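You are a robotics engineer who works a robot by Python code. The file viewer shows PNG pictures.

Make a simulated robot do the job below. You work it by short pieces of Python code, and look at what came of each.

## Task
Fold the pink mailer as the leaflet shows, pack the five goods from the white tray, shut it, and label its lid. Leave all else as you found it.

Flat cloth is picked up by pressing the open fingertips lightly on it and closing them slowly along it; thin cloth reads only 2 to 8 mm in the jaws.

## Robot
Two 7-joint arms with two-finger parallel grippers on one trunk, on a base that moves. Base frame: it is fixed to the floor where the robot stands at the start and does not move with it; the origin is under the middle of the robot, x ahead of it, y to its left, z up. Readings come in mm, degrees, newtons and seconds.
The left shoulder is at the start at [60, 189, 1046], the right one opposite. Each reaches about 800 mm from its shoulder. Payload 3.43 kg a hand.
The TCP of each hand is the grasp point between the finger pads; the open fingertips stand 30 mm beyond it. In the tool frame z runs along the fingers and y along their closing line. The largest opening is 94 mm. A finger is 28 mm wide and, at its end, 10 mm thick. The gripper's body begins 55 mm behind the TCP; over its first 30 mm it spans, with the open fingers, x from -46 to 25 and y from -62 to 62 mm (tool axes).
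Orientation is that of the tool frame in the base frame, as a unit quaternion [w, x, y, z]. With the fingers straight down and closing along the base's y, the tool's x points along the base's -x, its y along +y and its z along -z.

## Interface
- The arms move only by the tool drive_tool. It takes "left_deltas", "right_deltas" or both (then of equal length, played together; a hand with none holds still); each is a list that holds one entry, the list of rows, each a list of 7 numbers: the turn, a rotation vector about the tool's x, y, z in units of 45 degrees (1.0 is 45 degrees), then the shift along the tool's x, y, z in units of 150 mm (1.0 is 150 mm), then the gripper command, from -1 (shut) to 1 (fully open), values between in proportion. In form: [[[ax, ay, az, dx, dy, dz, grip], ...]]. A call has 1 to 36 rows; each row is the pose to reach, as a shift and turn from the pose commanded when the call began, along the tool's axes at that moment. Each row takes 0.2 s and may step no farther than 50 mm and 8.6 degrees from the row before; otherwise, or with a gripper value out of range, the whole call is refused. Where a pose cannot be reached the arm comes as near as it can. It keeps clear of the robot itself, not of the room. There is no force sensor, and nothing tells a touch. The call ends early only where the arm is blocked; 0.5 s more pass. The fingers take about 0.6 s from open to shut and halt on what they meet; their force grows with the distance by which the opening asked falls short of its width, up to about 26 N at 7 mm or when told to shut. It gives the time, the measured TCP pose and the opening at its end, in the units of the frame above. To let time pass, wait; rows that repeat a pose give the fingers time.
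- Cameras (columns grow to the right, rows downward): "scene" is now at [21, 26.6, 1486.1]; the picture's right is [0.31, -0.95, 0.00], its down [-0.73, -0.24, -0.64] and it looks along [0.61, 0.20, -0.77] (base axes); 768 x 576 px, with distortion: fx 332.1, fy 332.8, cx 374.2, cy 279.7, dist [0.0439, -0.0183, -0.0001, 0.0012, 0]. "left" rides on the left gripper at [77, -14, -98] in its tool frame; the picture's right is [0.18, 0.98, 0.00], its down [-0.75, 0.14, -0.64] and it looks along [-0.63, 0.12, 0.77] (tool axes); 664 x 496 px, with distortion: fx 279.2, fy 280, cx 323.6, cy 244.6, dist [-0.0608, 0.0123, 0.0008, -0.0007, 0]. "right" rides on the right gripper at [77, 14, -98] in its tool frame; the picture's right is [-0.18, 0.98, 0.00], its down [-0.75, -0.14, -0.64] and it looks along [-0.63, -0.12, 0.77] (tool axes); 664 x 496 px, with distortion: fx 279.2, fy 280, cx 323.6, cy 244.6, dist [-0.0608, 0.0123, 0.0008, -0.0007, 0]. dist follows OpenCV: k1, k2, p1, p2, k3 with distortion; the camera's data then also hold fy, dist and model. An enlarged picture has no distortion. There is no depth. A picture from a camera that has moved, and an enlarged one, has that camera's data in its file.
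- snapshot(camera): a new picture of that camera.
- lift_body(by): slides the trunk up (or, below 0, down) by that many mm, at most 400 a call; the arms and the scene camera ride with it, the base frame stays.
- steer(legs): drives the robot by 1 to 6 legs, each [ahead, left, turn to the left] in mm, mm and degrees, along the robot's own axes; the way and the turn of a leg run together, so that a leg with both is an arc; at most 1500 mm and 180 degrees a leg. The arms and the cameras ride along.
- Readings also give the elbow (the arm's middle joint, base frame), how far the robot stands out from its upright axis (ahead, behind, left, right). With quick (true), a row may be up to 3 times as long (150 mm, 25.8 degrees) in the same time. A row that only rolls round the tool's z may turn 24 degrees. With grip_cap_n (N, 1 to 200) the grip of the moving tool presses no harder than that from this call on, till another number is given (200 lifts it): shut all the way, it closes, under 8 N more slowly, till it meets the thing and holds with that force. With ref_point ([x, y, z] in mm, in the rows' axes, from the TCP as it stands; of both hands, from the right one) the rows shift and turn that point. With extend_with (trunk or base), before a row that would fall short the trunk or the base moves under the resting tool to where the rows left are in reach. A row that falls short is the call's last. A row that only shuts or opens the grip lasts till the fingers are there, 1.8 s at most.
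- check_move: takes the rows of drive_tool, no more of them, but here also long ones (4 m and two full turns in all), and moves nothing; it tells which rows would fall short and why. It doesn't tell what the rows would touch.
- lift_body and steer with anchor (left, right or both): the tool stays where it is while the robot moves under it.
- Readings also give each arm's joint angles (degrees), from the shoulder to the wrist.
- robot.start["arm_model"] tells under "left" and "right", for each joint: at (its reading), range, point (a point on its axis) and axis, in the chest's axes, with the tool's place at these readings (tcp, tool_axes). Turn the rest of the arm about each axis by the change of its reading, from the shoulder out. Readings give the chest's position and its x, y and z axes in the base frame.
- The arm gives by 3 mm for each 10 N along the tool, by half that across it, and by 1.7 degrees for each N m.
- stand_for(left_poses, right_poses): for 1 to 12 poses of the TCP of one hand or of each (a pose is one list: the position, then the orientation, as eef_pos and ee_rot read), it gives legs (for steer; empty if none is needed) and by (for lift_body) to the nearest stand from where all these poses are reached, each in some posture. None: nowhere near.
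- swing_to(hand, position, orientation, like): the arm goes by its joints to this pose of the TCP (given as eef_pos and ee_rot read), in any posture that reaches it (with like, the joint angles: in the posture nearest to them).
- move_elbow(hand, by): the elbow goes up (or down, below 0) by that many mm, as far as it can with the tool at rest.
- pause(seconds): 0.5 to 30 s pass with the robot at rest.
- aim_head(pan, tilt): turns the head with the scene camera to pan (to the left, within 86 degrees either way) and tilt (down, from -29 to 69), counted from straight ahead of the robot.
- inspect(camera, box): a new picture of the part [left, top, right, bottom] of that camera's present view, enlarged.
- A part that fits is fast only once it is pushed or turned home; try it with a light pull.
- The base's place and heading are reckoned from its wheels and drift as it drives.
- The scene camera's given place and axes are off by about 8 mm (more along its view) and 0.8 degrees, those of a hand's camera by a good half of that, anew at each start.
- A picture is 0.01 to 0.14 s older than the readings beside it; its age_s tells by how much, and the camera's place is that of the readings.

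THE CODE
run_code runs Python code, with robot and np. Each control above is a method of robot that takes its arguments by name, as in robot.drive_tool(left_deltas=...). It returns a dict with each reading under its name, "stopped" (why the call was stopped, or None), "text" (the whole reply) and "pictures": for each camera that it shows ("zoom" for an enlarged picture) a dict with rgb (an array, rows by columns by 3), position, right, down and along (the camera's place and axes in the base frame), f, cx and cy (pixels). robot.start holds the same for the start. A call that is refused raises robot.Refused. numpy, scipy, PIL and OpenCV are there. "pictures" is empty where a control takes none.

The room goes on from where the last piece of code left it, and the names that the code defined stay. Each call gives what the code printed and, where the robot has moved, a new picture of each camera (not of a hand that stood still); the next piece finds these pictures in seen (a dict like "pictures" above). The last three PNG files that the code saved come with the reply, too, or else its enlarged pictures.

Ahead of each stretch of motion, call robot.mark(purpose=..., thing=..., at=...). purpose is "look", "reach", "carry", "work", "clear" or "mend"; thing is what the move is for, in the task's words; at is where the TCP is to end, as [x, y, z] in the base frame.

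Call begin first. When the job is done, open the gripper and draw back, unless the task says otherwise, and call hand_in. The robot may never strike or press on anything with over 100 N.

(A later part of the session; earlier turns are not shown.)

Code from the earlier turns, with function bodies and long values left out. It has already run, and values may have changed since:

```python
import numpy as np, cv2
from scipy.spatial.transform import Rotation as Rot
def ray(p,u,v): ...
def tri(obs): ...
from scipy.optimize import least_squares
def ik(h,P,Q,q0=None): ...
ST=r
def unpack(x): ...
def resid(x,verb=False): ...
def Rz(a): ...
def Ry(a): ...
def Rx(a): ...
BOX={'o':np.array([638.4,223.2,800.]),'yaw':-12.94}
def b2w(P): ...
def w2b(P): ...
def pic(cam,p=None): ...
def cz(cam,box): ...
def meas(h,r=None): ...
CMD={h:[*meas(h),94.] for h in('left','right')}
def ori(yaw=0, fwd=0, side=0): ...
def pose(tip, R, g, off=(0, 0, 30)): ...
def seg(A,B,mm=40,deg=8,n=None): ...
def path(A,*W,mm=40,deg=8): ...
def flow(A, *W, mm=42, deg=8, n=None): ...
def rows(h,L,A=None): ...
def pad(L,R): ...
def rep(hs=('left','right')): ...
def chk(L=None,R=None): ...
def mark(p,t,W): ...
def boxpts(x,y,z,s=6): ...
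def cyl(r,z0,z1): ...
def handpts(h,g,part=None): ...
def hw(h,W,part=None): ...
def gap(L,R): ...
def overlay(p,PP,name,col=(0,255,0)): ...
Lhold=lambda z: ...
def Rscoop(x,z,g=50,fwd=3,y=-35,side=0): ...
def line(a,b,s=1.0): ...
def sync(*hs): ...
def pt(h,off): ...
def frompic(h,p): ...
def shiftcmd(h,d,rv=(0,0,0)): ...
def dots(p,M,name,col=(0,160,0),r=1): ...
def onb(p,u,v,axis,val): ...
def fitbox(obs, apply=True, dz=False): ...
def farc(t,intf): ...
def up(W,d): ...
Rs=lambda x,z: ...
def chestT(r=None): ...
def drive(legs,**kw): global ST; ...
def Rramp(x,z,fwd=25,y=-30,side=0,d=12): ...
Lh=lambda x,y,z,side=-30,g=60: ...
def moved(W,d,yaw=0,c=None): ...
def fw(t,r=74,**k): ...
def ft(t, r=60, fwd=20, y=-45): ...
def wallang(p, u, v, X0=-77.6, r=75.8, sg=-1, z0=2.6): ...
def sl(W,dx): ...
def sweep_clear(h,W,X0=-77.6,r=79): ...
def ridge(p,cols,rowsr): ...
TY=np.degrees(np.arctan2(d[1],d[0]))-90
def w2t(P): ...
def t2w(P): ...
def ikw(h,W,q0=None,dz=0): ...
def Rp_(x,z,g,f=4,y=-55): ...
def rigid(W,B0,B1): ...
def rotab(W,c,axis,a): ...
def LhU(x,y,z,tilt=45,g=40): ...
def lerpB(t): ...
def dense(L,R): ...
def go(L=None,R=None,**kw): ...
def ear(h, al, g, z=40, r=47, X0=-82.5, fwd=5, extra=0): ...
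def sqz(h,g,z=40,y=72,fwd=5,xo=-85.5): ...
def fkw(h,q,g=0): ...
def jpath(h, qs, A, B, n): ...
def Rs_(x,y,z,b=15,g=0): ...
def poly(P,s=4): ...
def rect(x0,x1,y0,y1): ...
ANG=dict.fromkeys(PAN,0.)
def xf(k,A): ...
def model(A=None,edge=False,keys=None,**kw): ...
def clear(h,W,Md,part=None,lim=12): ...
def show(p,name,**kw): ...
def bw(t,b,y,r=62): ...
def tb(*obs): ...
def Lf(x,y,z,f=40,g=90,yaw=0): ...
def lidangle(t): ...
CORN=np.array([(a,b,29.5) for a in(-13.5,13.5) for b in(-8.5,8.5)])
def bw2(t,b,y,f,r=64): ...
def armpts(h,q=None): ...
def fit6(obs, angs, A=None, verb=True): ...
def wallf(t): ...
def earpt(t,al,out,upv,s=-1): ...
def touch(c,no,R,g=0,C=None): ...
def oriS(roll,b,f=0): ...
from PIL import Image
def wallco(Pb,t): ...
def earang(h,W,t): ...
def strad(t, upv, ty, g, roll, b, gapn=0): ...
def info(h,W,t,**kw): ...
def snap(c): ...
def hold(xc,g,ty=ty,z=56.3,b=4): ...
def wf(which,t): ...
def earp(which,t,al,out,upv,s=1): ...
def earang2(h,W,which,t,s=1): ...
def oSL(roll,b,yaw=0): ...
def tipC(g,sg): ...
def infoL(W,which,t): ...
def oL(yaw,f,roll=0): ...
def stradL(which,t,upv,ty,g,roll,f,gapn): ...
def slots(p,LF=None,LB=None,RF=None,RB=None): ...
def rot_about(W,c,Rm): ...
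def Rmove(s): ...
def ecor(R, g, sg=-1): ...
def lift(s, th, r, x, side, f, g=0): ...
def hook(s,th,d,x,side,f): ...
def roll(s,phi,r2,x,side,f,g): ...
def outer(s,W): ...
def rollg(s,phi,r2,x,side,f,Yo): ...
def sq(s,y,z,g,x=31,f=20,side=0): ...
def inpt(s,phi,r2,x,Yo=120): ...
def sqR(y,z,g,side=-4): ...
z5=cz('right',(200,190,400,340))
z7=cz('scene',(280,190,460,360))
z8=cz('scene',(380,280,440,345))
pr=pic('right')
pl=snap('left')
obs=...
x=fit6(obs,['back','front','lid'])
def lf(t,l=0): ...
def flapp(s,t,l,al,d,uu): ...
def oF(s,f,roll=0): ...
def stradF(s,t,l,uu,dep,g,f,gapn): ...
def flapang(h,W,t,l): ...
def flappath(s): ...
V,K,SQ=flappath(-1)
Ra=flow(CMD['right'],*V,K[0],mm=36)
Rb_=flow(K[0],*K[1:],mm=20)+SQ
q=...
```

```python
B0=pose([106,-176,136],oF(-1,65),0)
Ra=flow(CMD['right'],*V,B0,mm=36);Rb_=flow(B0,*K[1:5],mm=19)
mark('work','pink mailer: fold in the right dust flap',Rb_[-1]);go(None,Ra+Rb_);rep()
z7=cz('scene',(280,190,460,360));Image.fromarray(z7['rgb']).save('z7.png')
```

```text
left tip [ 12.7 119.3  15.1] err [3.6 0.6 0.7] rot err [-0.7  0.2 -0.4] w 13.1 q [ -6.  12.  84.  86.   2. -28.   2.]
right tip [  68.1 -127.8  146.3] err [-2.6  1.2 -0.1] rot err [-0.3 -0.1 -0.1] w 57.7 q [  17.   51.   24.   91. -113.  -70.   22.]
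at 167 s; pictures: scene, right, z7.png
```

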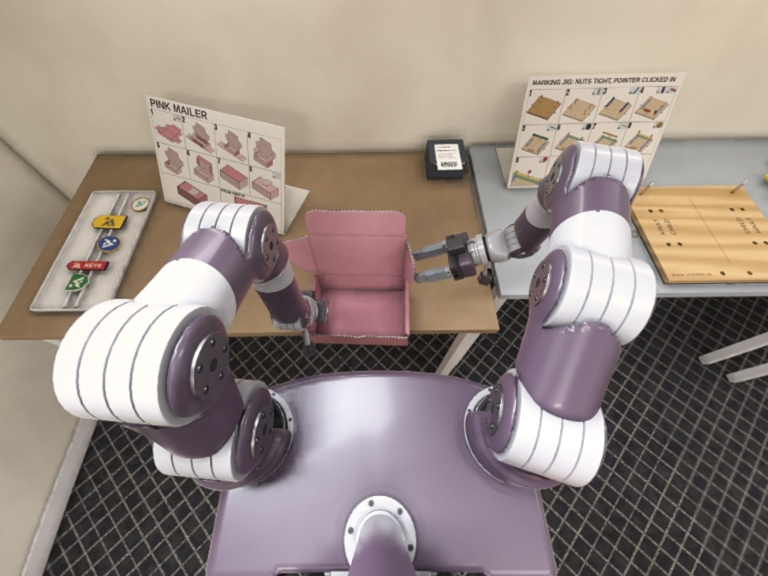

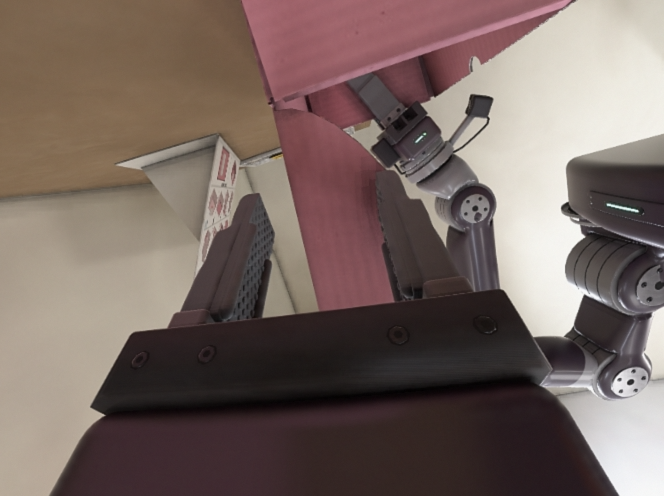

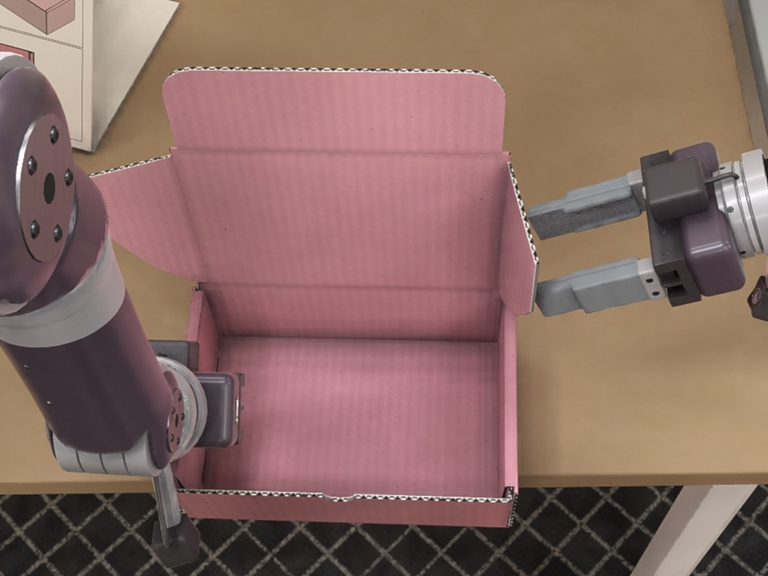

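```python
Rb_=seg(CMD['right'],K[5],n=2)+SQ
mark('work','pink mailer: crease the right dust flap',Rb_[-1]);go(None,Rb_);rep()
z7=cz('scene',(280,190,460,360));Image.fromarray(z7['rgb']).save('z7.png')
```

```text
left tip [ 13.  118.4  14.7] err [ 4.  -0.4  0.3] rot err [-0.4  0.4 -0.5] w 13.1 q [ -6.  12.  83.  86.   2. -28.   1.]
right tip [ 82.9 -95.9 145.3] err [-2.5  0.   0.9] rot err [-0.2 -0.1  0.1] w 5.9 q [  12.   51.   24.   89. -108.  -69.   22.]
at 168 s; pictures: scene, right, z7.png
```

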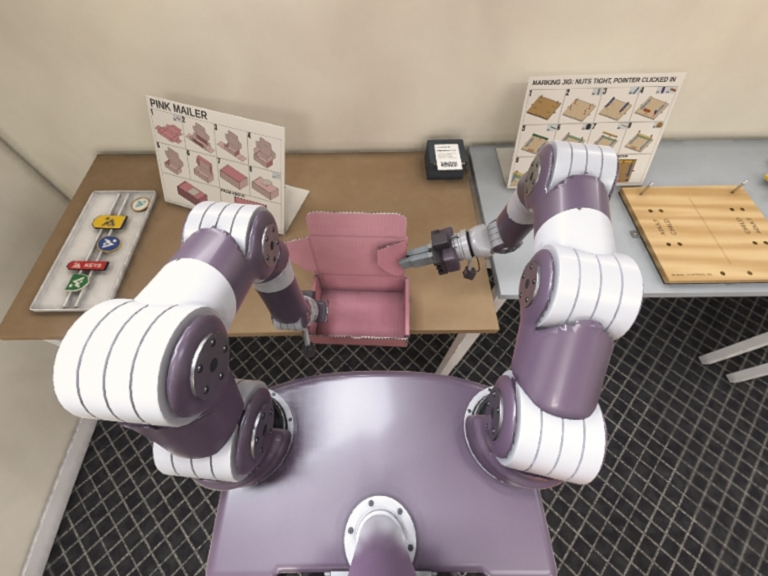

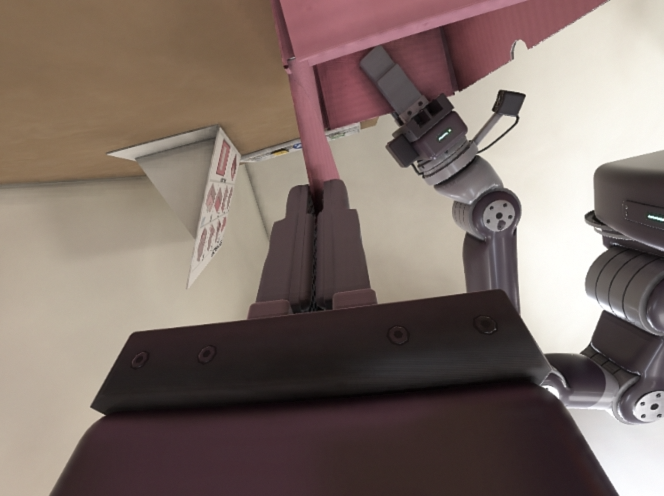

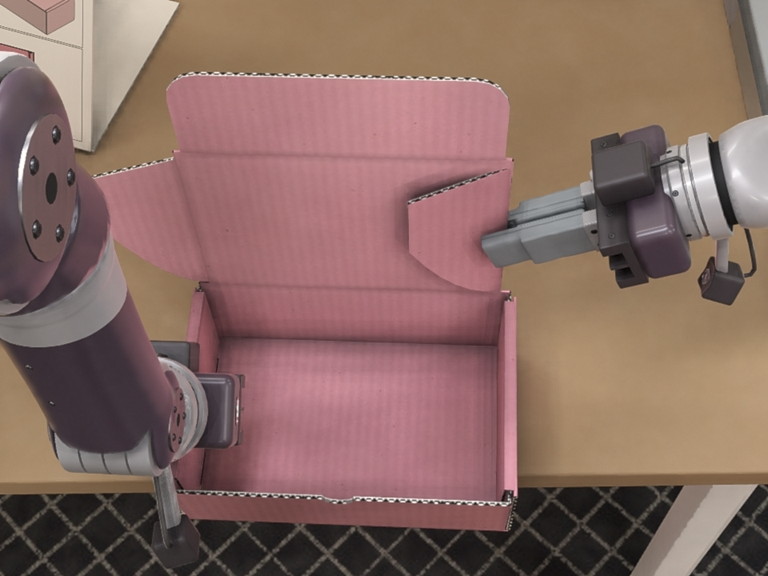

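```python
zt=cz('scene',(20,180,180,320));Image.fromarray(zt['rgb']).save('zt.png')
zl=cz('scene',(135,85,335,245));Image.fromarray(zl['rgb']).save('zl.png')
zd=cz('scene',(415,130,485,190));Image.fromarray(zd['rgb']).save('zd.png')
print(ST['text'])
```

```text
time_s: 168.3
left_eef_pos: [514.7, 420.7, 841.5]
left_ee_rot: [0.227, 0.13, 0.964, -0.034]
left_gripper_width: 13.1
left_joint angles: [-6.0, 12.0, 83.4, 85.7, 2.4, -27.8, 0.9]
left_elbow: [396.0, 454.2, 1299.0]
right_eef_pos: [532.8, 165.3, 958.0]
right_ee_rot: [0.403, -0.495, 0.684, 0.354]
right_gripper_width: 5.9
right_joint angles: [12.0, 51.0, 24.3, 89.4, -108.2, -68.8, 21.5]
right_elbow: [395.9, 28.2, 1300.4]
right joints allow a turn about the tool's z of: [150.0, -200.0]
trunk travel left (down, up): [-760.0, 230.0]
robot x, y, heading: [118.0, 348.0, -12.6]
stands out: [494.0, 251.0, 261.0, 321.0]
chest position: [120.2, 345.1, 1190.5]
chest axes: [[0.9757, -0.2192, -0.0015], [0.2192, 0.9757, 0.0002], [0.0014, -0.0006, 1.0]]
head pan, tilt: [0.1, 60.0]
at 168 s; pictures: zt.png, zl.png, zd.png
```

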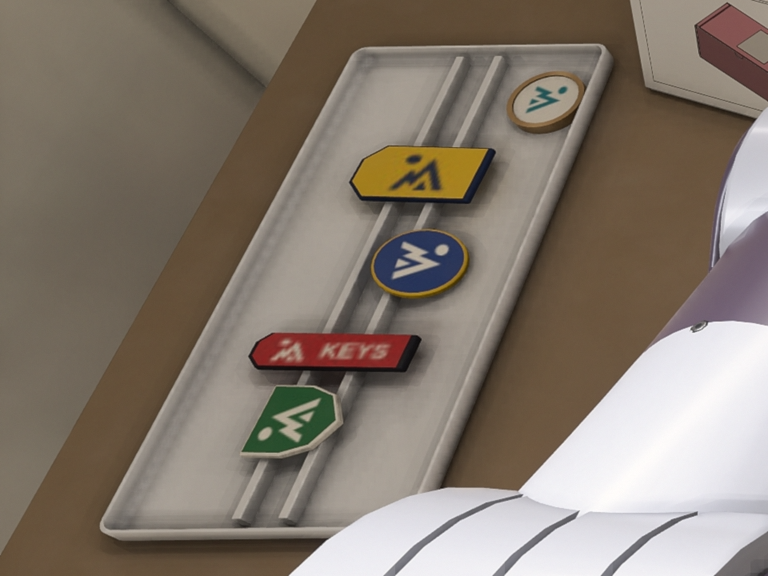

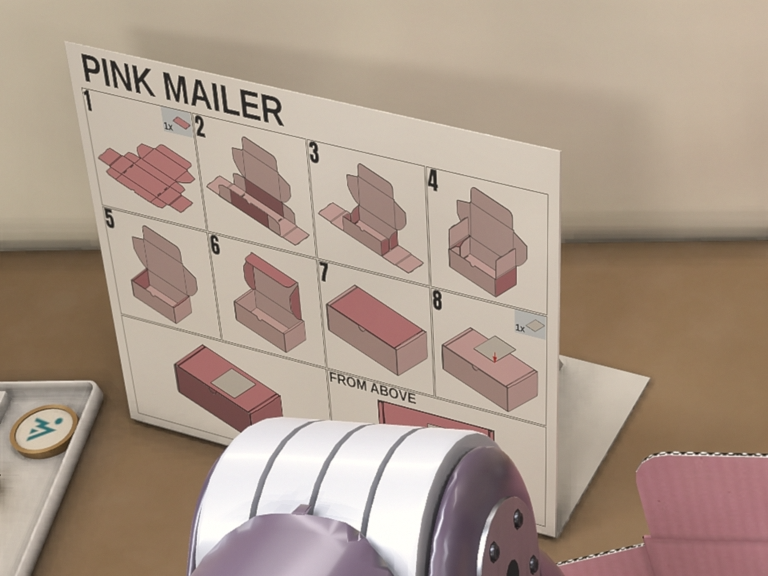

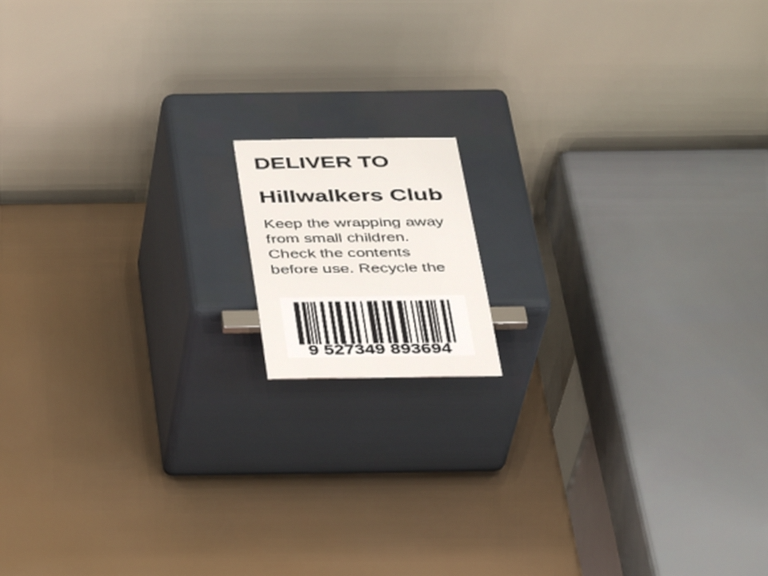

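```python
def ont(p,u,v,z):
    o,d=ray(p,u,v);return w2t(o+d*(800+z-o[2])/d[2]).round(1)
for n,uv in dict(green=(288,420),keysL=(250,352),keysR=(416,352),blue=(420,262),blueL=(371,265),blueR=(469,259),yelL=(350,180),yelR=(482,174),yelF=(425,146),yelN=(415,200),wood=(546,100)).items(): print(n,ont(zt,*uv,18))
for uv in [(358,47),(606,45),(102,530),(432,480)]: print('tray',ont(zt,*uv,15))
print('leaflet',ont(zl,131,420,0),ont(zl,555,536,0),ont(zl,649,378,0))
print('disp',ont(zd,166,472,0),ont(zd,503,468,0))
for z in(60,80,100): print(z,[ont(zd,*uv,z)[:2].tolist() for uv in[(268,379),(502,376),(234,140),(456,137),(190,310),(548,305)]])
print('robot',w2t(np.array([118,348,800.])))
for i in range(3):
    pass
r=robot.start['arm_model']['left'];print(np.linalg.norm(np.diff(np.array(r['point']),axis=0),axis=1))
```

```text
green [147.5 811.8  18. ]
keysL [201.5 860.6  18. ]
keysR [199.6 746.2  18. ]
blue [275.2 771.8  18. ]
blueL [273.2 805.9  18. ]
blueR [277.2 737.7  18. ]
yelL [350.5 851.7  18. ]
yelR [354.4 755.6  18. ]
yelF [381.9 808.1  18. ]
yelN [331.  796.4  18. ]
wood [425.7 731.9  18. ]
tray [486.5 901.9  15. ]
tray [484.8 706.   15. ]
tray [ 70.2 900.6  15. ]
tray [102.7 701.4  15. ]
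leaflet [452.3 673.7   0. ] [315.6 276.3  -0. ] [494.2 212.2  -0. ]
disp [ 537.7 -183.3    0. ] [ 537.2 -301.     0. ]
60 [[517.2, -207.3], [517.0, -284.6], [634.7, -207.9], [634.5, -285.2], [550.3, -184.7], [550.2, -304.7]]
80 [[495.4, -201.9], [495.2, -277.1], [609.7, -202.4], [609.6, -277.7], [527.6, -179.8], [527.5, -296.7]]
100 [[473.5, -196.4], [473.4, -269.6], [584.8, -196.9], [584.7, -270.2], [504.9, -175.0], [504.8, -288.7]]
robot [-325.48    0.02    0.  ]
[100.   158.75 162.48  93.15 183.96  70.  ]
at 168 s; pictures: none, as the robot has not moved
```

```python
def R2q(R):
    q=Rot.from_matrix(R).as_quat();return [float(q[3]),*map(float,q[:3])]
def tpose(tip,R,g,off=(0,0,30)): return [t2w(np.array(tip,float)-R@np.array(off,float)),Rz(TY)@R,float(g)]
def pl_(W): return [*map(float,W[0]),*R2q(W[1])]
for X in(426,470,520):
    r=robot.stand_for(left_poses=[pl_(tpose([X,732,8],ori(0,0,0),80))]);print(X,r['text'])
```

```text
426 legs: [[225.0, 450.0, 0.0]]
by: -100.0
470 legs: [[300.0, 300.0, 0.0], [0.0, 0.0, -15.0]]
by: -100.0
520 legs: [[375.0, 525.0, 0.0]]
by: 0.0
at 168 s; pictures: scene
```

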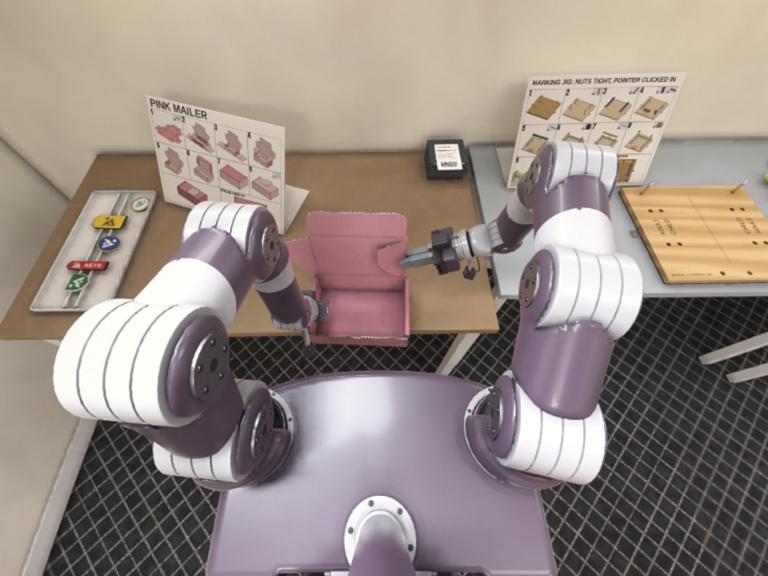

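```python
def ikst(h,tip,R,D,Yr,dz=0,q0=None):
    c=np.array([-D+2,Yr,1190+dz-800.]);P=np.array(tip,float)-R@[0,0,30]
    return ik(h,P-c,R,q0 if q0 is not None else [10,50,30,60,0,20,0])
for D,Yr,dz in[(200,470,0),(200,470,-80),(170,480,0),(170,480,-80),(140,480,-40)]:
    print('stand',D,Yr,dz)
    for n,tip,R in[('wood f0',(426,732,6),ori(0,0,0)),('wood f12',(426,732,8),ori(0,12,0)),('wood f22',(426,732,9),ori(0,22,0)),('yel',(353,803,8),ori(90,0,0)),('green',(147,812,8),ori(0,0,0)),('box',(385-D,Yr-20-50,8),ori(0,0,0))]:
        q,e=ikst('left',tip,R,D,Yr,dz);print('   ',n,q.round(0),round(e,1))
```

```text
stand 200 470 0
    wood f0 [  7.  94. -12.  43.   0.  54.  -7.] 5.3
    wood f12 [  8.  70.  20.  45.   3.  32. -11.] 0.0
    wood f22 [  9.  60.  33.  50.  13.  15. -21.] 0.0
    yel [16. 67. 22. 49.  0. 42. 74.] 0.0
    green [ 28.  35.  47.  90.   0.   8. -28.] 0.0
    box [-39.  47.  38.  72.   0.  23.  38.] 0.0
stand 200 470 -80
    wood f0 [  7.  80. -12.  56.   0.  54.  -7.] 7.1
    wood f12 [  8.  57.  22.  52.   3.  37. -10.] 0.0
    wood f22 [  9.  48.  32.  59.  10.  19. -18.] 0.0
    yel [16. 55. 23. 56.  0. 47. 74.] 0.0
    green [ 28.  22.  43. 100.   0.  16. -28.] 0.0
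    box [-39.  35.  36.  80.   0.  29.  38.] 0.0
stand 170 480 0
    wood f0 [ 7. 76. 14. 41.  0. 49. -7.] 0.0
    wood f12 [  7.  62.  28.  53.   4.  25. -11.] 0.0
    wood f22 [  8.  52.  45.  51.  17.  11. -24.] 0.0
    yel [16. 59. 28. 57.  0. 35. 74.] 0.0
    green [ 29.  32.  50.  95.   0.   3. -29.] 0.0
    box [-39.  47.  38.  72.   0.  23.  38.] 0.0
stand 170 480 -80
    wood f0 [ 7. 63. 17. 48.  0. 52. -7.] 0.0
    wood f12 [  7.  49.  28.  60.   3.  30. -10.] 0.0
    wood f22 [  8.  40.  39.  65.  13.  14. -20.] 0.0
    yel [16. 47. 28. 64.  0. 41. 74.] 0.0
    green [ 29.  19.  44. 106.   0.  11. -29.] 0.0
    box [-39.  35.  36.  80.   0.  29.  38.] 0.0
stand 140 480 -40
    wood f0 [ 7. 60. 23. 54.  0. 43. -7.] 0.0
    wood f12 [  8.  49.  33.  64.   4.  22. -12.] 0.0
    wood f22 [  9.  36.  55.  57.  19.  10. -27.] 0.0
    yel [17. 47. 32. 68.  0. 32. 73.] 0.0
    green [ 32.  23.  49. 106.  -0.   2. -32.] 0.0
    box [-39.  41.  37.  77.   0.  26.  38.] 0.0
at 168 s; pictures: none, as the robot has not moved
```

```python
ANG.update(flapR=88)
Rw=CMD['right'][1];Rq=Rz(-BOX['yaw'])@Rw
r1=pose([80,-104,148],Rq,30);r2=pose([74,-150,160],Rq,34)
r3=pose([45,-235,160],Rz(50)@ori(0,42,0),34);r4=pose([-5,-315,140],Rz(3)@ori(0,20,0),34)
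Ra=[r1]+flow(r1,r2,r3,r4,mm=40)
L0=CMD['left'];cb=BOX['o'].copy()
def carry(s,z): 
    W=rot_about(L0,cb,Rz(2.9*s));return [W[0]+Rz(TY)@np.array([4*s,-66*s,z]),W[1],W[2]]
La=[L0]*5+[carry(0,5),carry(0.08,10),carry(0.3,12),carry(0.6,12),carry(0.87,12),carry(1,12)]
print(len(Ra),[clear('right',W,model(),None,10) for W in Ra]);chk(La,Ra)
mark('carry','pink mailer: bring it near the white tray',La[-1]);go(La,Ra);rep()
z7=cz('scene',(290,190,480,360));Image.fromarray(z7['rgb']).save('z7.png')
```

```text
15 [{'lid': 5, 'flapR': 1}, {}, {}, {}, {}, {}, {}, {}, {}, {}, {}, {}, {}, {}, {}]
15 rows: every row is in reach
left tip [12.2 53.5 27.8] err [ 1.8 -0.2  1.4] rot err [-0.1  0.2 -0. ] w 13.1 q [-24.  13.  78.  88.  25. -26.  -1.]
right tip [  -8.4 -314.8  139.3] err [-3.5  0.2 -0.7] rot err [ 0.1 -0.1 -0.1] w 33.4 q [ 23.   2.  48. 122. -34. -14.  12.]
at 172 s; pictures: scene, right, left, z7.png
```

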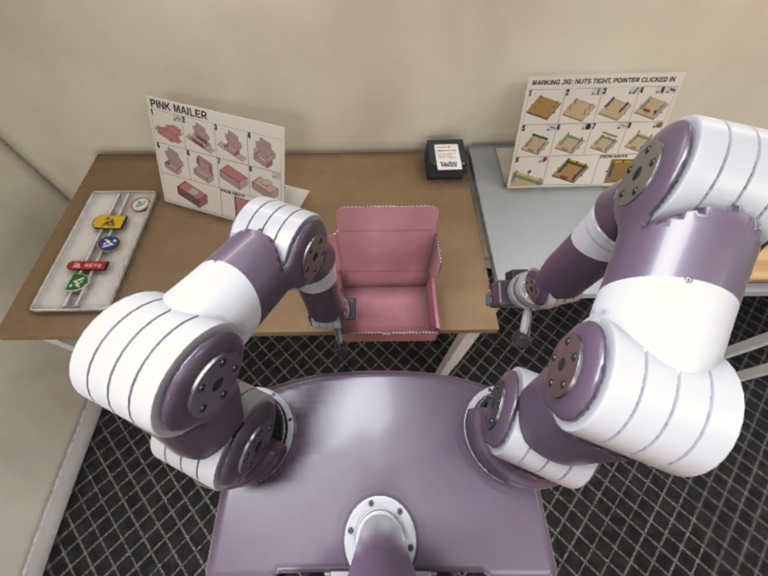

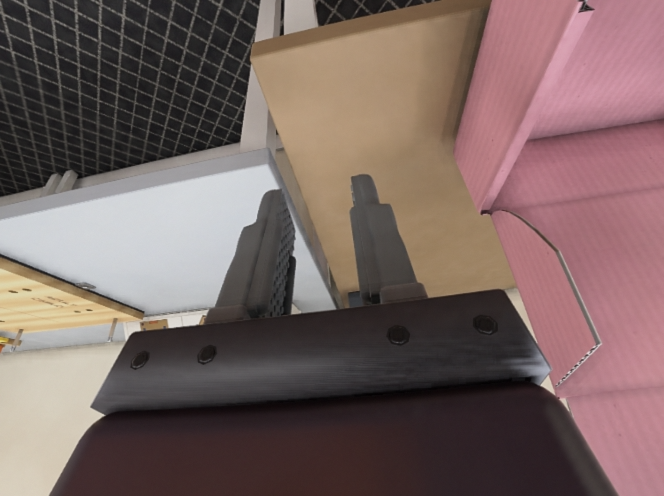

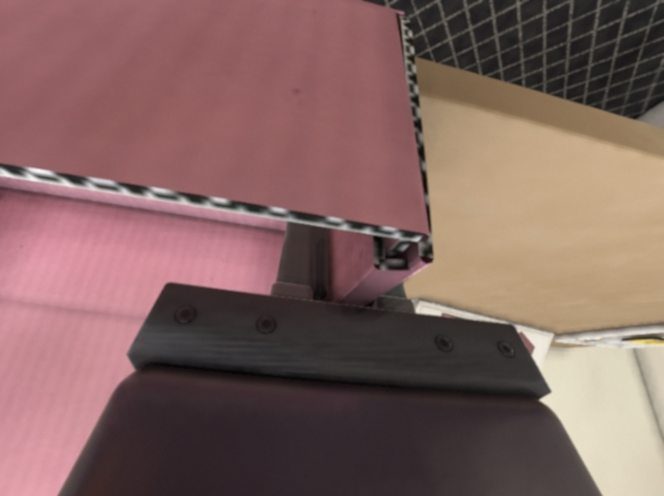

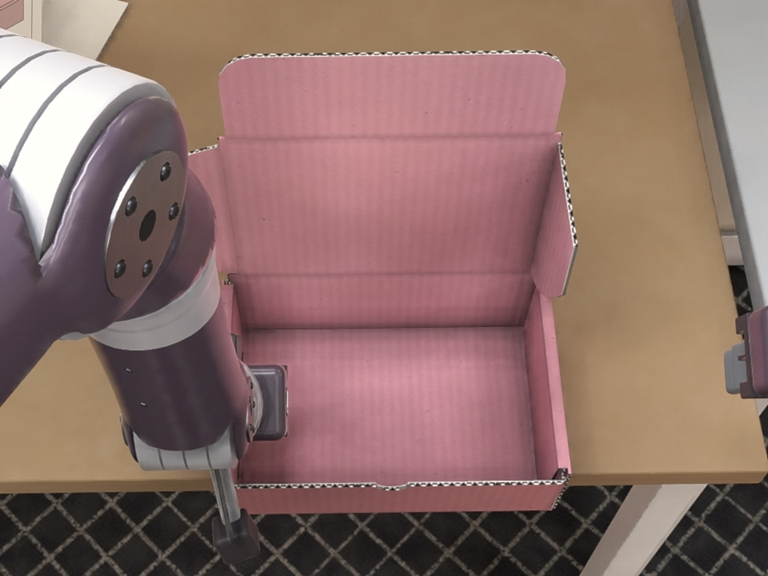

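```python
p0,R0c=chestT()
robot.mark(purpose='carry',thing='pink mailer: bring it near the white tray',at=[round(float(v),1) for v in CMD['left'][0]+R0c@np.array([150,480,0])])
drive([[150,480,0]]);print(ST['text'])
```

```text
None [370.2, 790.1, -12.2]
time_s: 175.6
left_eef_pos: [747.9, 805.1, 854.6]
left_ee_rot: [0.231, 0.099, 0.967, -0.023]
left_gripper_width: 13.1
left_joint angles: [-23.6, 12.9, 78.3, 87.6, 24.8, -25.8, -0.8]
left_elbow: [624.7, 850.0, 1309.6]
right_eef_pos: [636.6, 451.6, 964.8]
right_ee_rot: [0.174, 0.101, 0.979, -0.016]
right_gripper_width: 33.4
right_joint angles: [22.6, 2.6, 47.9, 122.5, -34.1, -14.0, 11.7]
right_elbow: [512.9, 507.4, 1424.5]
trunk travel left (down, up): [-763.0, 227.0]
robot x, y, heading: [370.2, 790.1, -12.2]
stands out: [394.0, 258.0, 273.0, 323.0]
chest position: [368.6, 788.4, 1191.3]
chest axes: [[0.9774, -0.2114, -0.0008], [0.2114, 0.9774, 0.0019], [0.0003, -0.002, 1.0]]
head pan, tilt: [0.0, 60.0]
at 176 s; pictures: scene, right, left
```

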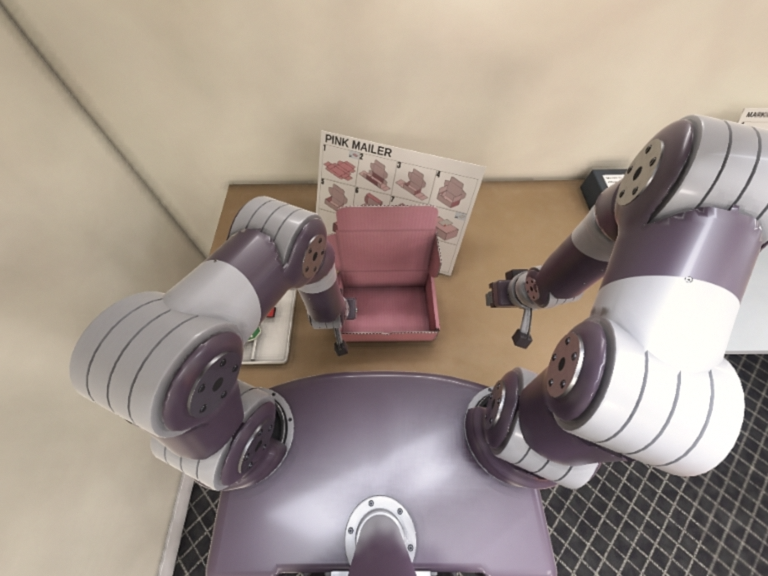

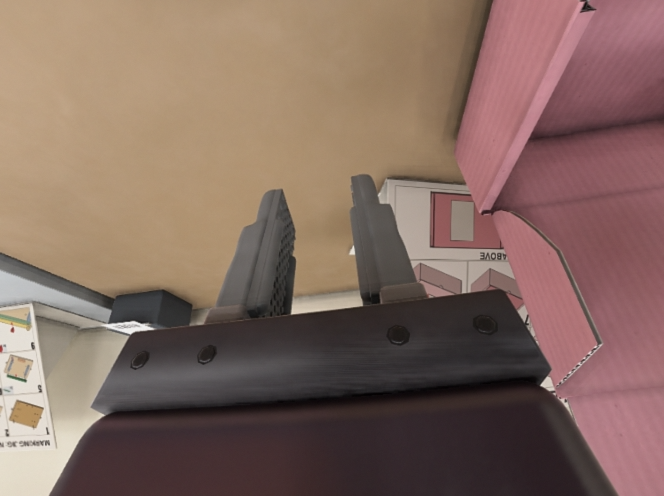

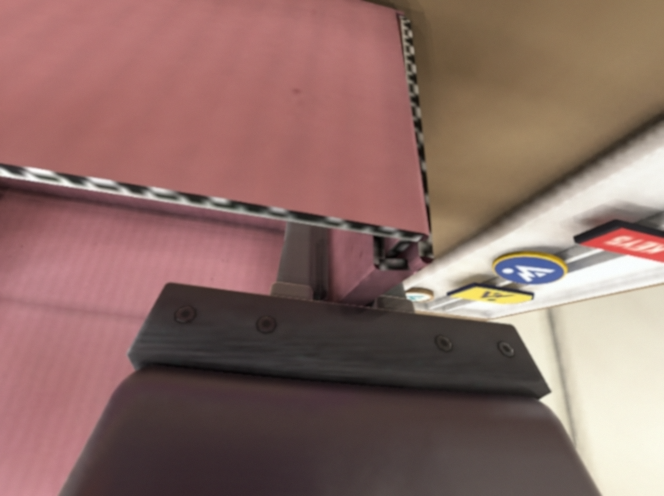

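```python
Lc=CMD['left']
dyaw=np.degrees(Rot.from_matrix(Lc[1]@L0[1].T).as_rotvec());print('rot since pick',dyaw.round(2))
tipb=w2b(L0[0]);BOX['yaw']+=dyaw[2];BOX['o']=Lc[0]-Rz(BOX['yaw'])@tipb;print('z of box origin',BOX['o'][2]);BOX['o'][2]=800
print('box in table frame',w2t(BOX['o']).round(1),BOX['yaw']-TY,'robot',w2t(np.array([*ST['robot x, y, heading'][:2],800.])).round(1))
Wd=[b2w(tipb),Lc[1],0.0];tp=w2b(Wd[0]+Wd[1]@[0,0,30]);print(tp.round(1))
La=[up(Wd,(0,0,4)),up(Wd,(0,0,-0.5)),[up(Wd,(0,0,-0.5))[0],Wd[1],32.0]]
mark('carry','pink mailer: set it down',Wd);go(La,None)
l1=pose(tp+[-3,0,40],ori(0,26,0),32);l2=pose(tp+[-6,4,92],ori(0,22,0),34)
H1=tpose([150,805,85],ori(0,0,0),88)
La=flow(CMD['left'],l1,l2,tpose([175,680,120],ori(0,10,0),60),H1,mm=42)
print([clear('left',W,model(),None,8) for W in La]);chk(La,None)
mark('reach','green badge',H1);go(La,None);rep()
```

```text
rot since pick [-0.  -0.   3.3]
z of box origin 812.0
box in table frame [197.5 459.3   0. ] 0.3978146609506279 robot [-173.2  485.7    0. ]
[  9.2 119.1  14.5]
[{}, {}, {}, {}, {}, {}, {}, {}]
8 rows: every row is in reach
left tip [-44.  352.4  84.5] err [ 1.1  6.4 -0.5] rot err [-0.1 -0.1 -0.2] w 87.7 q [ 27.  25.  38. 109.   2.   8. -29.]
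right tip [ -29.4 -244.8  138.1] err [-4.6  3.5 -1.9] rot err [ 0.1 -0.1 -0.1] w 33.4 q [ 23.   2.  50. 121. -34. -14.  12.]
at 179 s; pictures: scene, left
```

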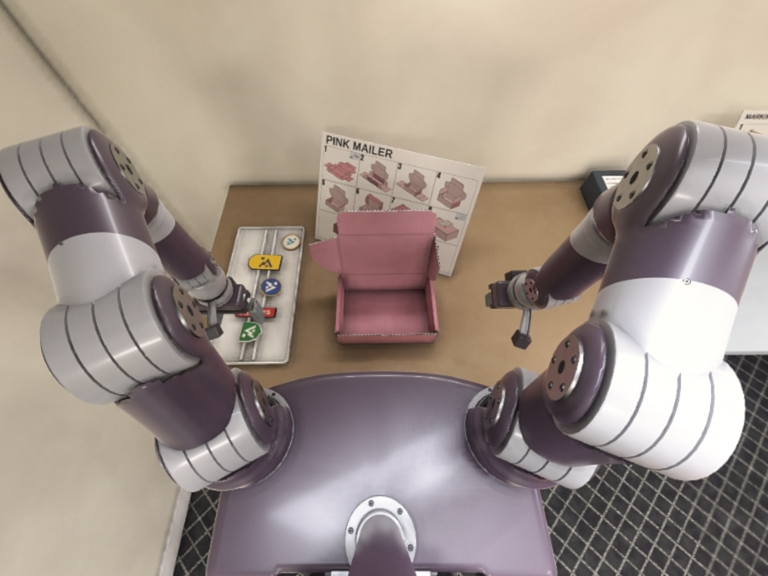

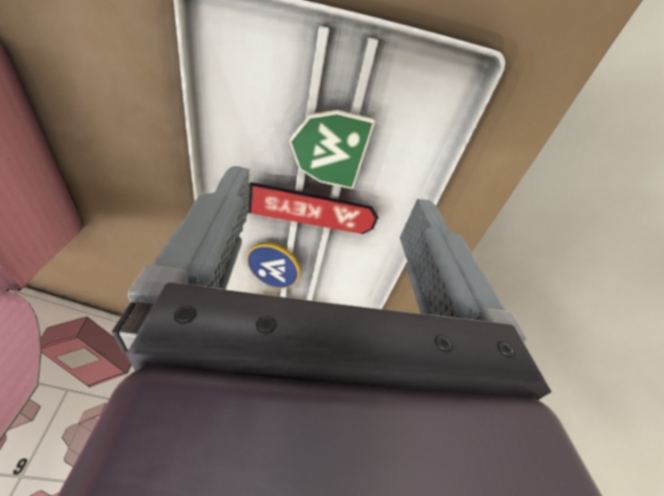

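```python
sync()
za=cz('scene',(195,215,335,370));Image.fromarray(za['rgb']).save('za.png')
zb=cz('left',(215,90,435,300));Image.fromarray(zb['rgb']).save('zb.png')
zc=cz('scene',(300,200,470,355));Image.fromarray(zc['rgb']).save('zc.png')
```

```text
at 179 s; pictures: za.png, zb.png, zc.png
```

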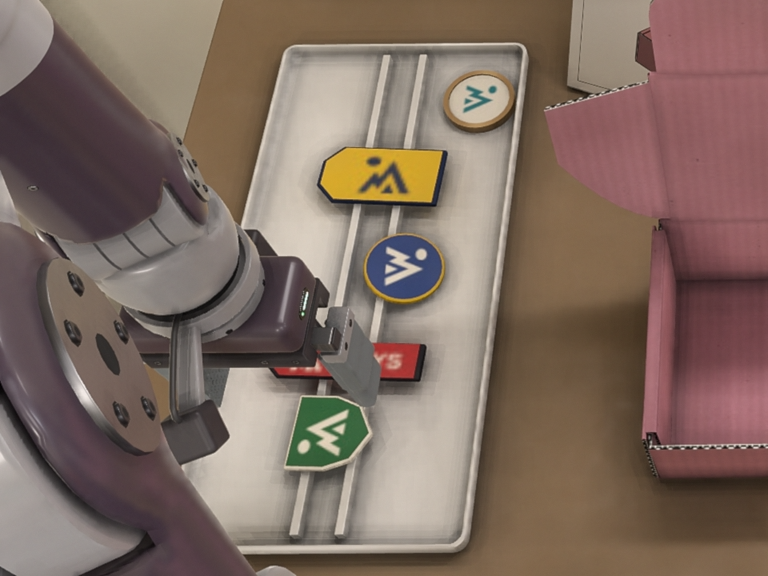

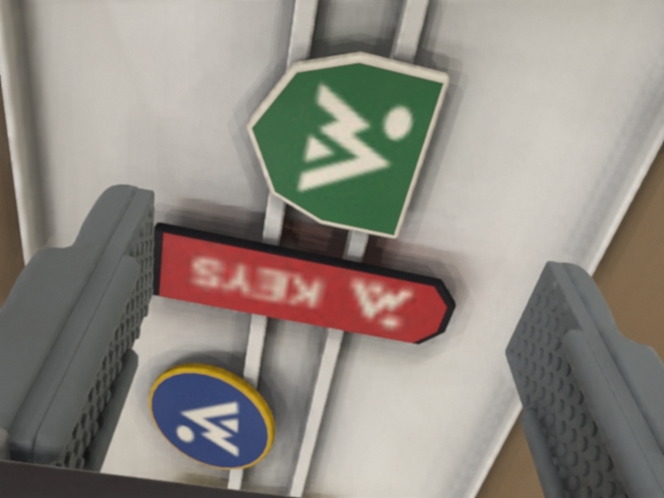

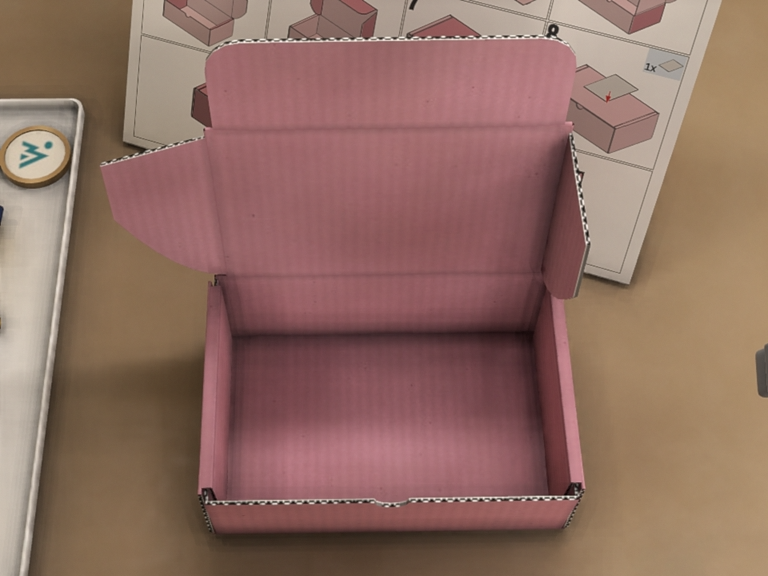

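```python
pl=pic('left')
def tt(*o):
    X,e=tri(list(o));return w2t(X).round(1),e
print('g dot',tt((za,303,447),(zb,398,123)))
print('g c1',tt((za,302,396),(zb,396,237)));print('g c2',tt((za,285,468),(zb,448,75)));print('g pt',tt((za,373,432),(zb,248,127)))
print('b dot',tt((za,421,255),(zb,186,434)))
print('keys c',tt((za,421,345),(zb,155,295)),tt((za,417,378),(zb,157,229)))
print('rail',tt((za,295,536),(pl,324,28)),tt((za,340,537),(pl,373,39)),tt((za,295,536),(pl,373,39)),tt((za,340,537),(pl,324,28)))
obs=[(zc,101,165,'flapL',(271.5,177.5,1.3)),(zc,216,276,'back',(153.4,118,1.3)),(zc,205,501,'front',(-153.4,118.2,1.3)),(zc,580,497,'front',(-153.4,-118.2,1.3)),(zc,392,503,'front',(-147.5,0,1.3)),(zc,568,529,'base',(-78.5,-119,0.5)),(zc,215,533,'base',(-78.5,119,0.5)),(zc,572,124,'lid',(302,-111,1.3)),(zc,205,127,'lid',(302,111,1.3)),(zc,587,243,'flapR',(271.5,-177.5,1.3)),(zc,233,334,'base',(76.3,114,2.6)),(zc,533,332,'base',(76.3,-114,2.6))]
x=fit6(obs,['back','front','lid','flapR'])
```

```text
g dot (array([134.4, 823.5,  21.1]), [0.5, 0.5])
g c1 (array([172.9, 833. ,  17.6]), [0.3, 0.3])
g c2 (array([120.3, 834.7,  17.1]), [0.2, 0.2])
g pt (array([146.6, 779.6,  15.4]), [0.1, 0.1])
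b dot (array([286.6, 767. ,  14.4]), [0.4, 0.4])
keys c (array([209.4, 753.8,  21.9]), [0.4, 0.4]) (array([184.8, 753.6,  19.5]), [0.0, 0.0])
rail (array([ 68.4, 796.4,  60.4]), [8.6, 8.6]) (array([ 84.6, 821.3, -46.4]), [10.9, 10.9]) (array([ 76.2, 821.9,   9.1]), [0.2, 0.2]) (array([ 76.1, 791.9,   7.9]), [0.7, 0.7])
dx dy yaw pitch roll dz [-2.1  3.8 -0.   2.6 -0.2  1.7] {'back': 87.4, 'front': 82.3, 'lid': -0.8, 'flapR': 86.2} res [1.  0.2 0.9 0.6 0.7 2.7 0.2 0.9 1.3 0.7 1.8 2.4]
at 179 s; pictures: none, as the robot has not moved
```

```python
def fit3(obs,angs,A=None,apply=False):
    A=dict(A or ANG)
    def f(x):
        A.update(zip(angs,x[3:]));R=Rz(x[2]);out=[]
        for p,u,v,k,X in obs:
            Rk,t=xf(k,A);Pw=b2w(np.array([x[0],x[1],0])+R@(Rk@np.array(X,float)+t));oo,d=ray(p,u,v);out+=list(np.cross(Pw-oo,d))
        return np.array(out)
    s=least_squares(f,np.r_[np.zeros(3),[A[k] for k in angs]])
    print('dx dy yaw',s.x[:3].round(1),dict(zip(angs,s.x[3:].round(1).tolist())),'res',np.linalg.norm(s.fun.reshape(-1,3),axis=1).round(1))
    if apply:
        BOX['o']=b2w(np.array([s.x[0],s.x[1],0]));BOX['yaw']+=s.x[2];ANG.update(zip(angs,map(float,s.x[3:])))
    return s.x
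x=fit3(obs,['back','front','lid','flapR'],apply=True);print(w2t(BOX['o']).round(1),BOX['yaw']-TY)
print('keys',[ont(zb,*uv,19)[:2].tolist() for uv in[(157,229),(155,295),(455,307),(441,280),(418,343)]])
print('green',[ont(zb,*uv,17)[:2].tolist() for uv in[(396,237),(448,75),(248,127),(293,66),(360,54),(272,195),(320,223)]])
print('blue',[ont(za,*uv,14)[:2].tolist() for uv in[(364,269),(445,266),(405,234),(403,300)]],[ont(zb,*uv,14)[:2].tolist() for uv in[(150,400),(275,432),(200,370),(232,468)]])
print('yellow',[ont(za,*uv,18)[:2].tolist() for uv in[(318,180),(343,148),(445,150),(435,202),(333,199)]])
print('wood',[ont(za,*uv,11)[:2].tolist() for uv in[(444,100),(515,95),(483,71),(477,126)]])
print('tray rim',[ont(za,*uv,14)[:2].tolist() for uv in[(524,46),(519,120),(464,545),(286,46)]],'leaflet',ont(za,568,89,0))
zw=cz('scene',(275,228,310,256));Image.fromarray(zw['rgb']).save('zw.png')
zy=cz('left',(235,225,320,300));Image.fromarray(zy['rgb']).save('zy.png')
```

```text
dx dy yaw [-1.6  3.9  0.1] {'back': 86.2, 'front': 86.1, 'lid': -2.1, 'flapR': 86.9} res [0.8 0.1 0.7 0.2 0.6 3.6 1.5 1.7 1.1 0.5 1.7 3. ]
[195.9 463.2   0. ] 0.4581233340983939
keys [[185.0, 753.5], [212.0, 753.3], [196.0, 861.1], [185.9, 852.7], [214.6, 852.5]]
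green [[173.6, 833.2], [120.2, 834.8], [146.1, 779.7], [126.3, 790.5], [119.5, 808.6], [166.5, 789.8], [173.4, 806.9]]
blue [[274.9, 807.4], [276.9, 747.6], [304.6, 781.4], [248.9, 774.6]] [[269.8, 751.2], [278.4, 805.8], [248.9, 771.0], [306.1, 789.4]]
yellow [[350.7, 854.2], [380.1, 840.0], [377.5, 760.0], [330.1, 761.3], [333.5, 839.6]]
wood [[430.5, 769.6], [434.9, 712.8], [459.3, 741.5], [404.9, 739.9]]
tray rim [[482.3, 709.8], [408.2, 706.2], [67.9, 707.3], [484.3, 906.5]] leaflet [448.6 673.    0. ]
at 179 s; pictures: zw.png, zy.png
```

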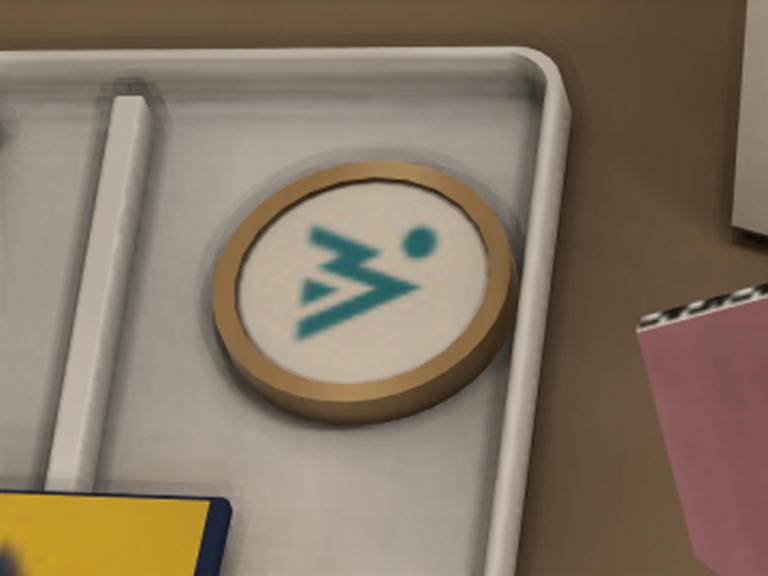

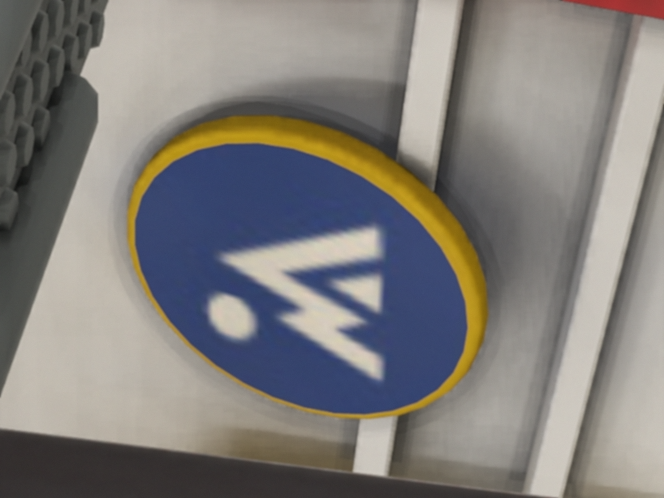

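```python
G=tpose([146.6,806.8,9],ori(0,0,0),70)
La=flow(CMD['left'],tpose([147,806.5,35],ori(0,0,0),72),G,mm=28)
La+=[[G[0],G[1],40.0]]
mark('reach','green badge',G);go(La,None,grip_cap_n=14);rep(('left',));print(w2t(meas('left')[0]+meas('left')[1]@[0,0,30]).round(1))
zb2=cz('left',(200,130,480,320));Image.fromarray(zb2['rgb']).save('zb2.png')
```

```text
left tip [-45.2 343.3  10.1] err [ 1.6 -0.6  1.1] rot err [-0.2  0.4  0.4] w 55.3 q [ 26.  37.  42. 100.   0.   1. -27.]
[148.  806.1  10.1]
at 181 s; pictures: scene, left, zb2.png
```

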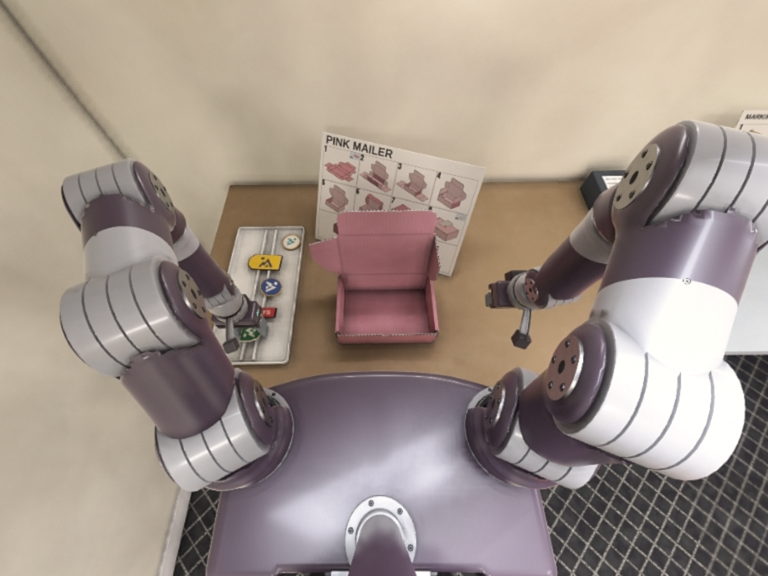

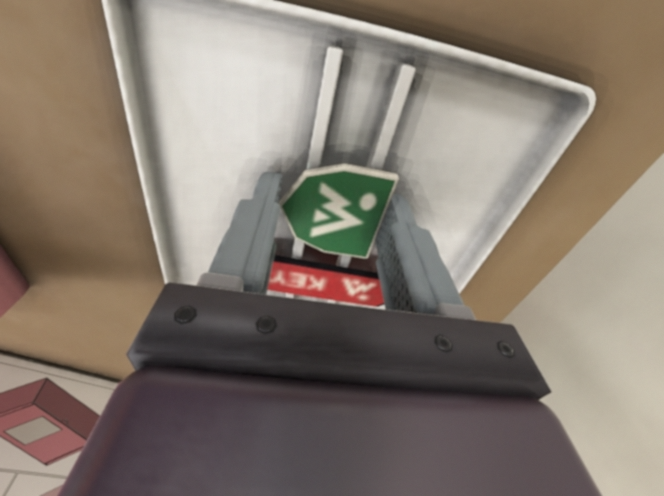

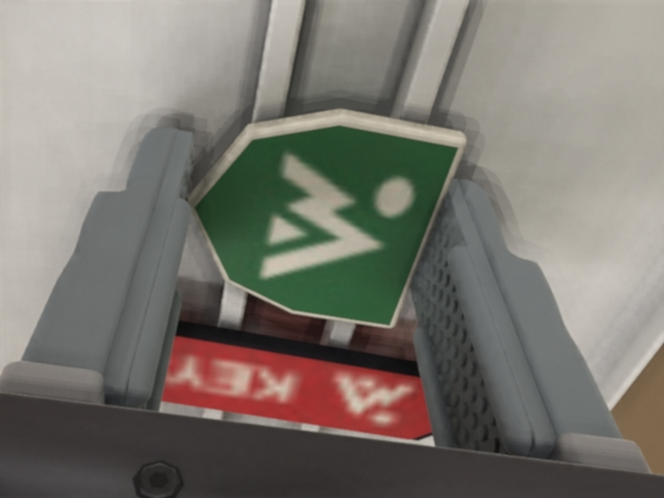

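```python
pl2=pic('left')
print('rail ends',tt((pl,324,28),(pl2,335,48),(za,340,537)),tt((pl,373,39),(pl2,407,66),(za,295,536)))
print('g dot',tt((zb,398,123),(zb2,394,197)),'keys dot',tt((zb,392,323),(zb2,385,418)))
print('rail edge',ont(zb2,257,110,11),ont(zb2,283,110,11),ont(zb2,402,110,11),ont(zb2,428,110,11))
def carry_to(Wp,Rp,xy,ztip,zc=112,via=None):
    A=CMD['left'];g=A[2];tp=w2b(A[0]+A[1]@[0,0,30]);Rb=Rz(-BOX['yaw'])@A[1]
    V=[pose(tp+[0,-2,30],Rb,g)]
    for v in via or []: V.append(pose(v,Rp,g))
    V+=[pose([xy[0]-3,xy[1]+6,zc-22],Rp,g),pose([xy[0],xy[1],40],Rp,g),pose([xy[0],xy[1],ztip+3],Rp,g)]
    return flow(A,*V,mm=40)+[pose([xy[0],xy[1],ztip],Rp,g)]
La=carry_to(None,ori(0,0,0),(32,60),4.0,via=[(-25,270,100),(5,140,112)])
print([clear('left',W,model(),None,9) for W in La]);chk(La,None)
```

```text
rail ends (array([ 75.5, 791.6,   9.1]), [1.2, 0.9, 0.4]) (array([ 75.5, 821.4,  10.4]), [0.8, 1.0, 0.2])
g dot (array([139. , 824.7,   9.4]), [0.7, 0.7]) keys dot (array([210. , 841.8,  15. ]), [0.4, 0.4])
rail edge [124.  789.2  11. ] [122.9 794.5  11. ] [117.9 819.1  11. ] [116.8 824.5  11. ]
[{}, {}, {}, {}, {}, {}, {}, {}, {}, {}, {'base': 6, 'lid': 6, 'flapL': 6}, {'base': 3, 'lid': 6, 'flapL': 6}]
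12 rows: every row is in reach
at 181 s; pictures: scene
```

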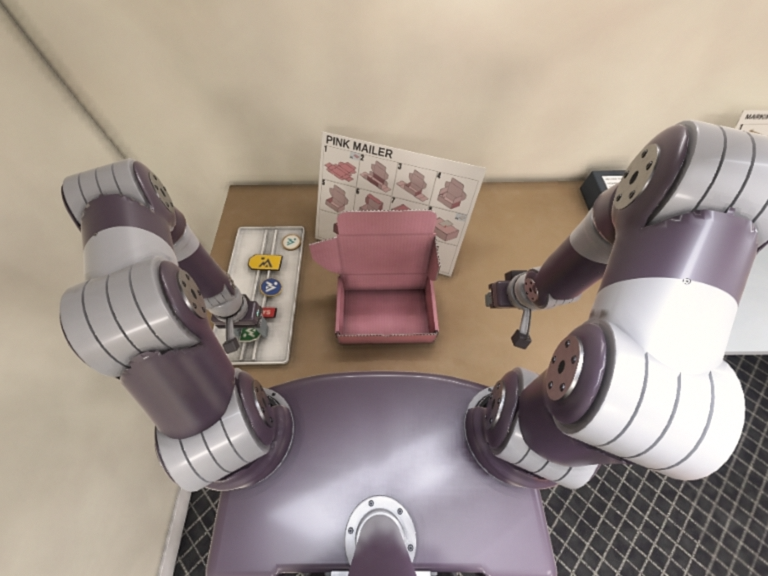

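```python
La=carry_to(None,ori(0,0,0),(28,60),3.6,via=[(-25,270,100),(3,140,112)])
mark('carry','green badge: into the mailer',La[-1]);go(La,None);rep(('left',))
def leave(gopen,H,via):
    A=CMD['left'];tp=w2b(A[0]+A[1]@[0,0,30]);Rb=Rz(-BOX['yaw'])@A[1];A1=[A[0],A[1],float(gopen)]
    return [A1]+flow(A1,pose(tp+[-2,0,45],Rb,gopen),pose([min(tp[0]-6,8),tp[1]+8,98],Rb,gopen),*via,H,mm=42)
Hy=tpose([356,804,55],ori(-92,0,0),64)
La=leave(64,Hy,[pose([-2,170,115],ori(-25,0,0),64),pose([60,300,105],ori(-62,0,0),64)])
print([clear('left',W,model(),None,9) for W in La]);chk(La,None)
mark('reach','yellow tag',Hy);go(La,None);rep(('left',))
zb=cz('left',(200,100,480,310));Image.fromarray(zb['rgb']).save('zb.png')
```

```text
left tip [29.4 57.6  4.3] err [ 1.5 -2.3  0.7] rot err [-0.1  0.2 -0.2] w 55.3 q [-24.  44.  37.  84.   1.  14.  24.]
[{'base': 2, 'strL': 6, 'inL': 6}, {'strL': 6, 'inL': 6}, {}, {}, {}, {}, {}, {}, {}, {}, {}, {}, {}, {}, {}]
15 rows: every row is in reach
left tip [161.4 339.4  56.9] err [-1.2 -0.1  1.9] rot err [-0.   0.5  0.2] w 64.3 q [  15.   55.   22.   65.   -0.   38. -107.]
at 188 s; pictures: scene, left, zb.png
```

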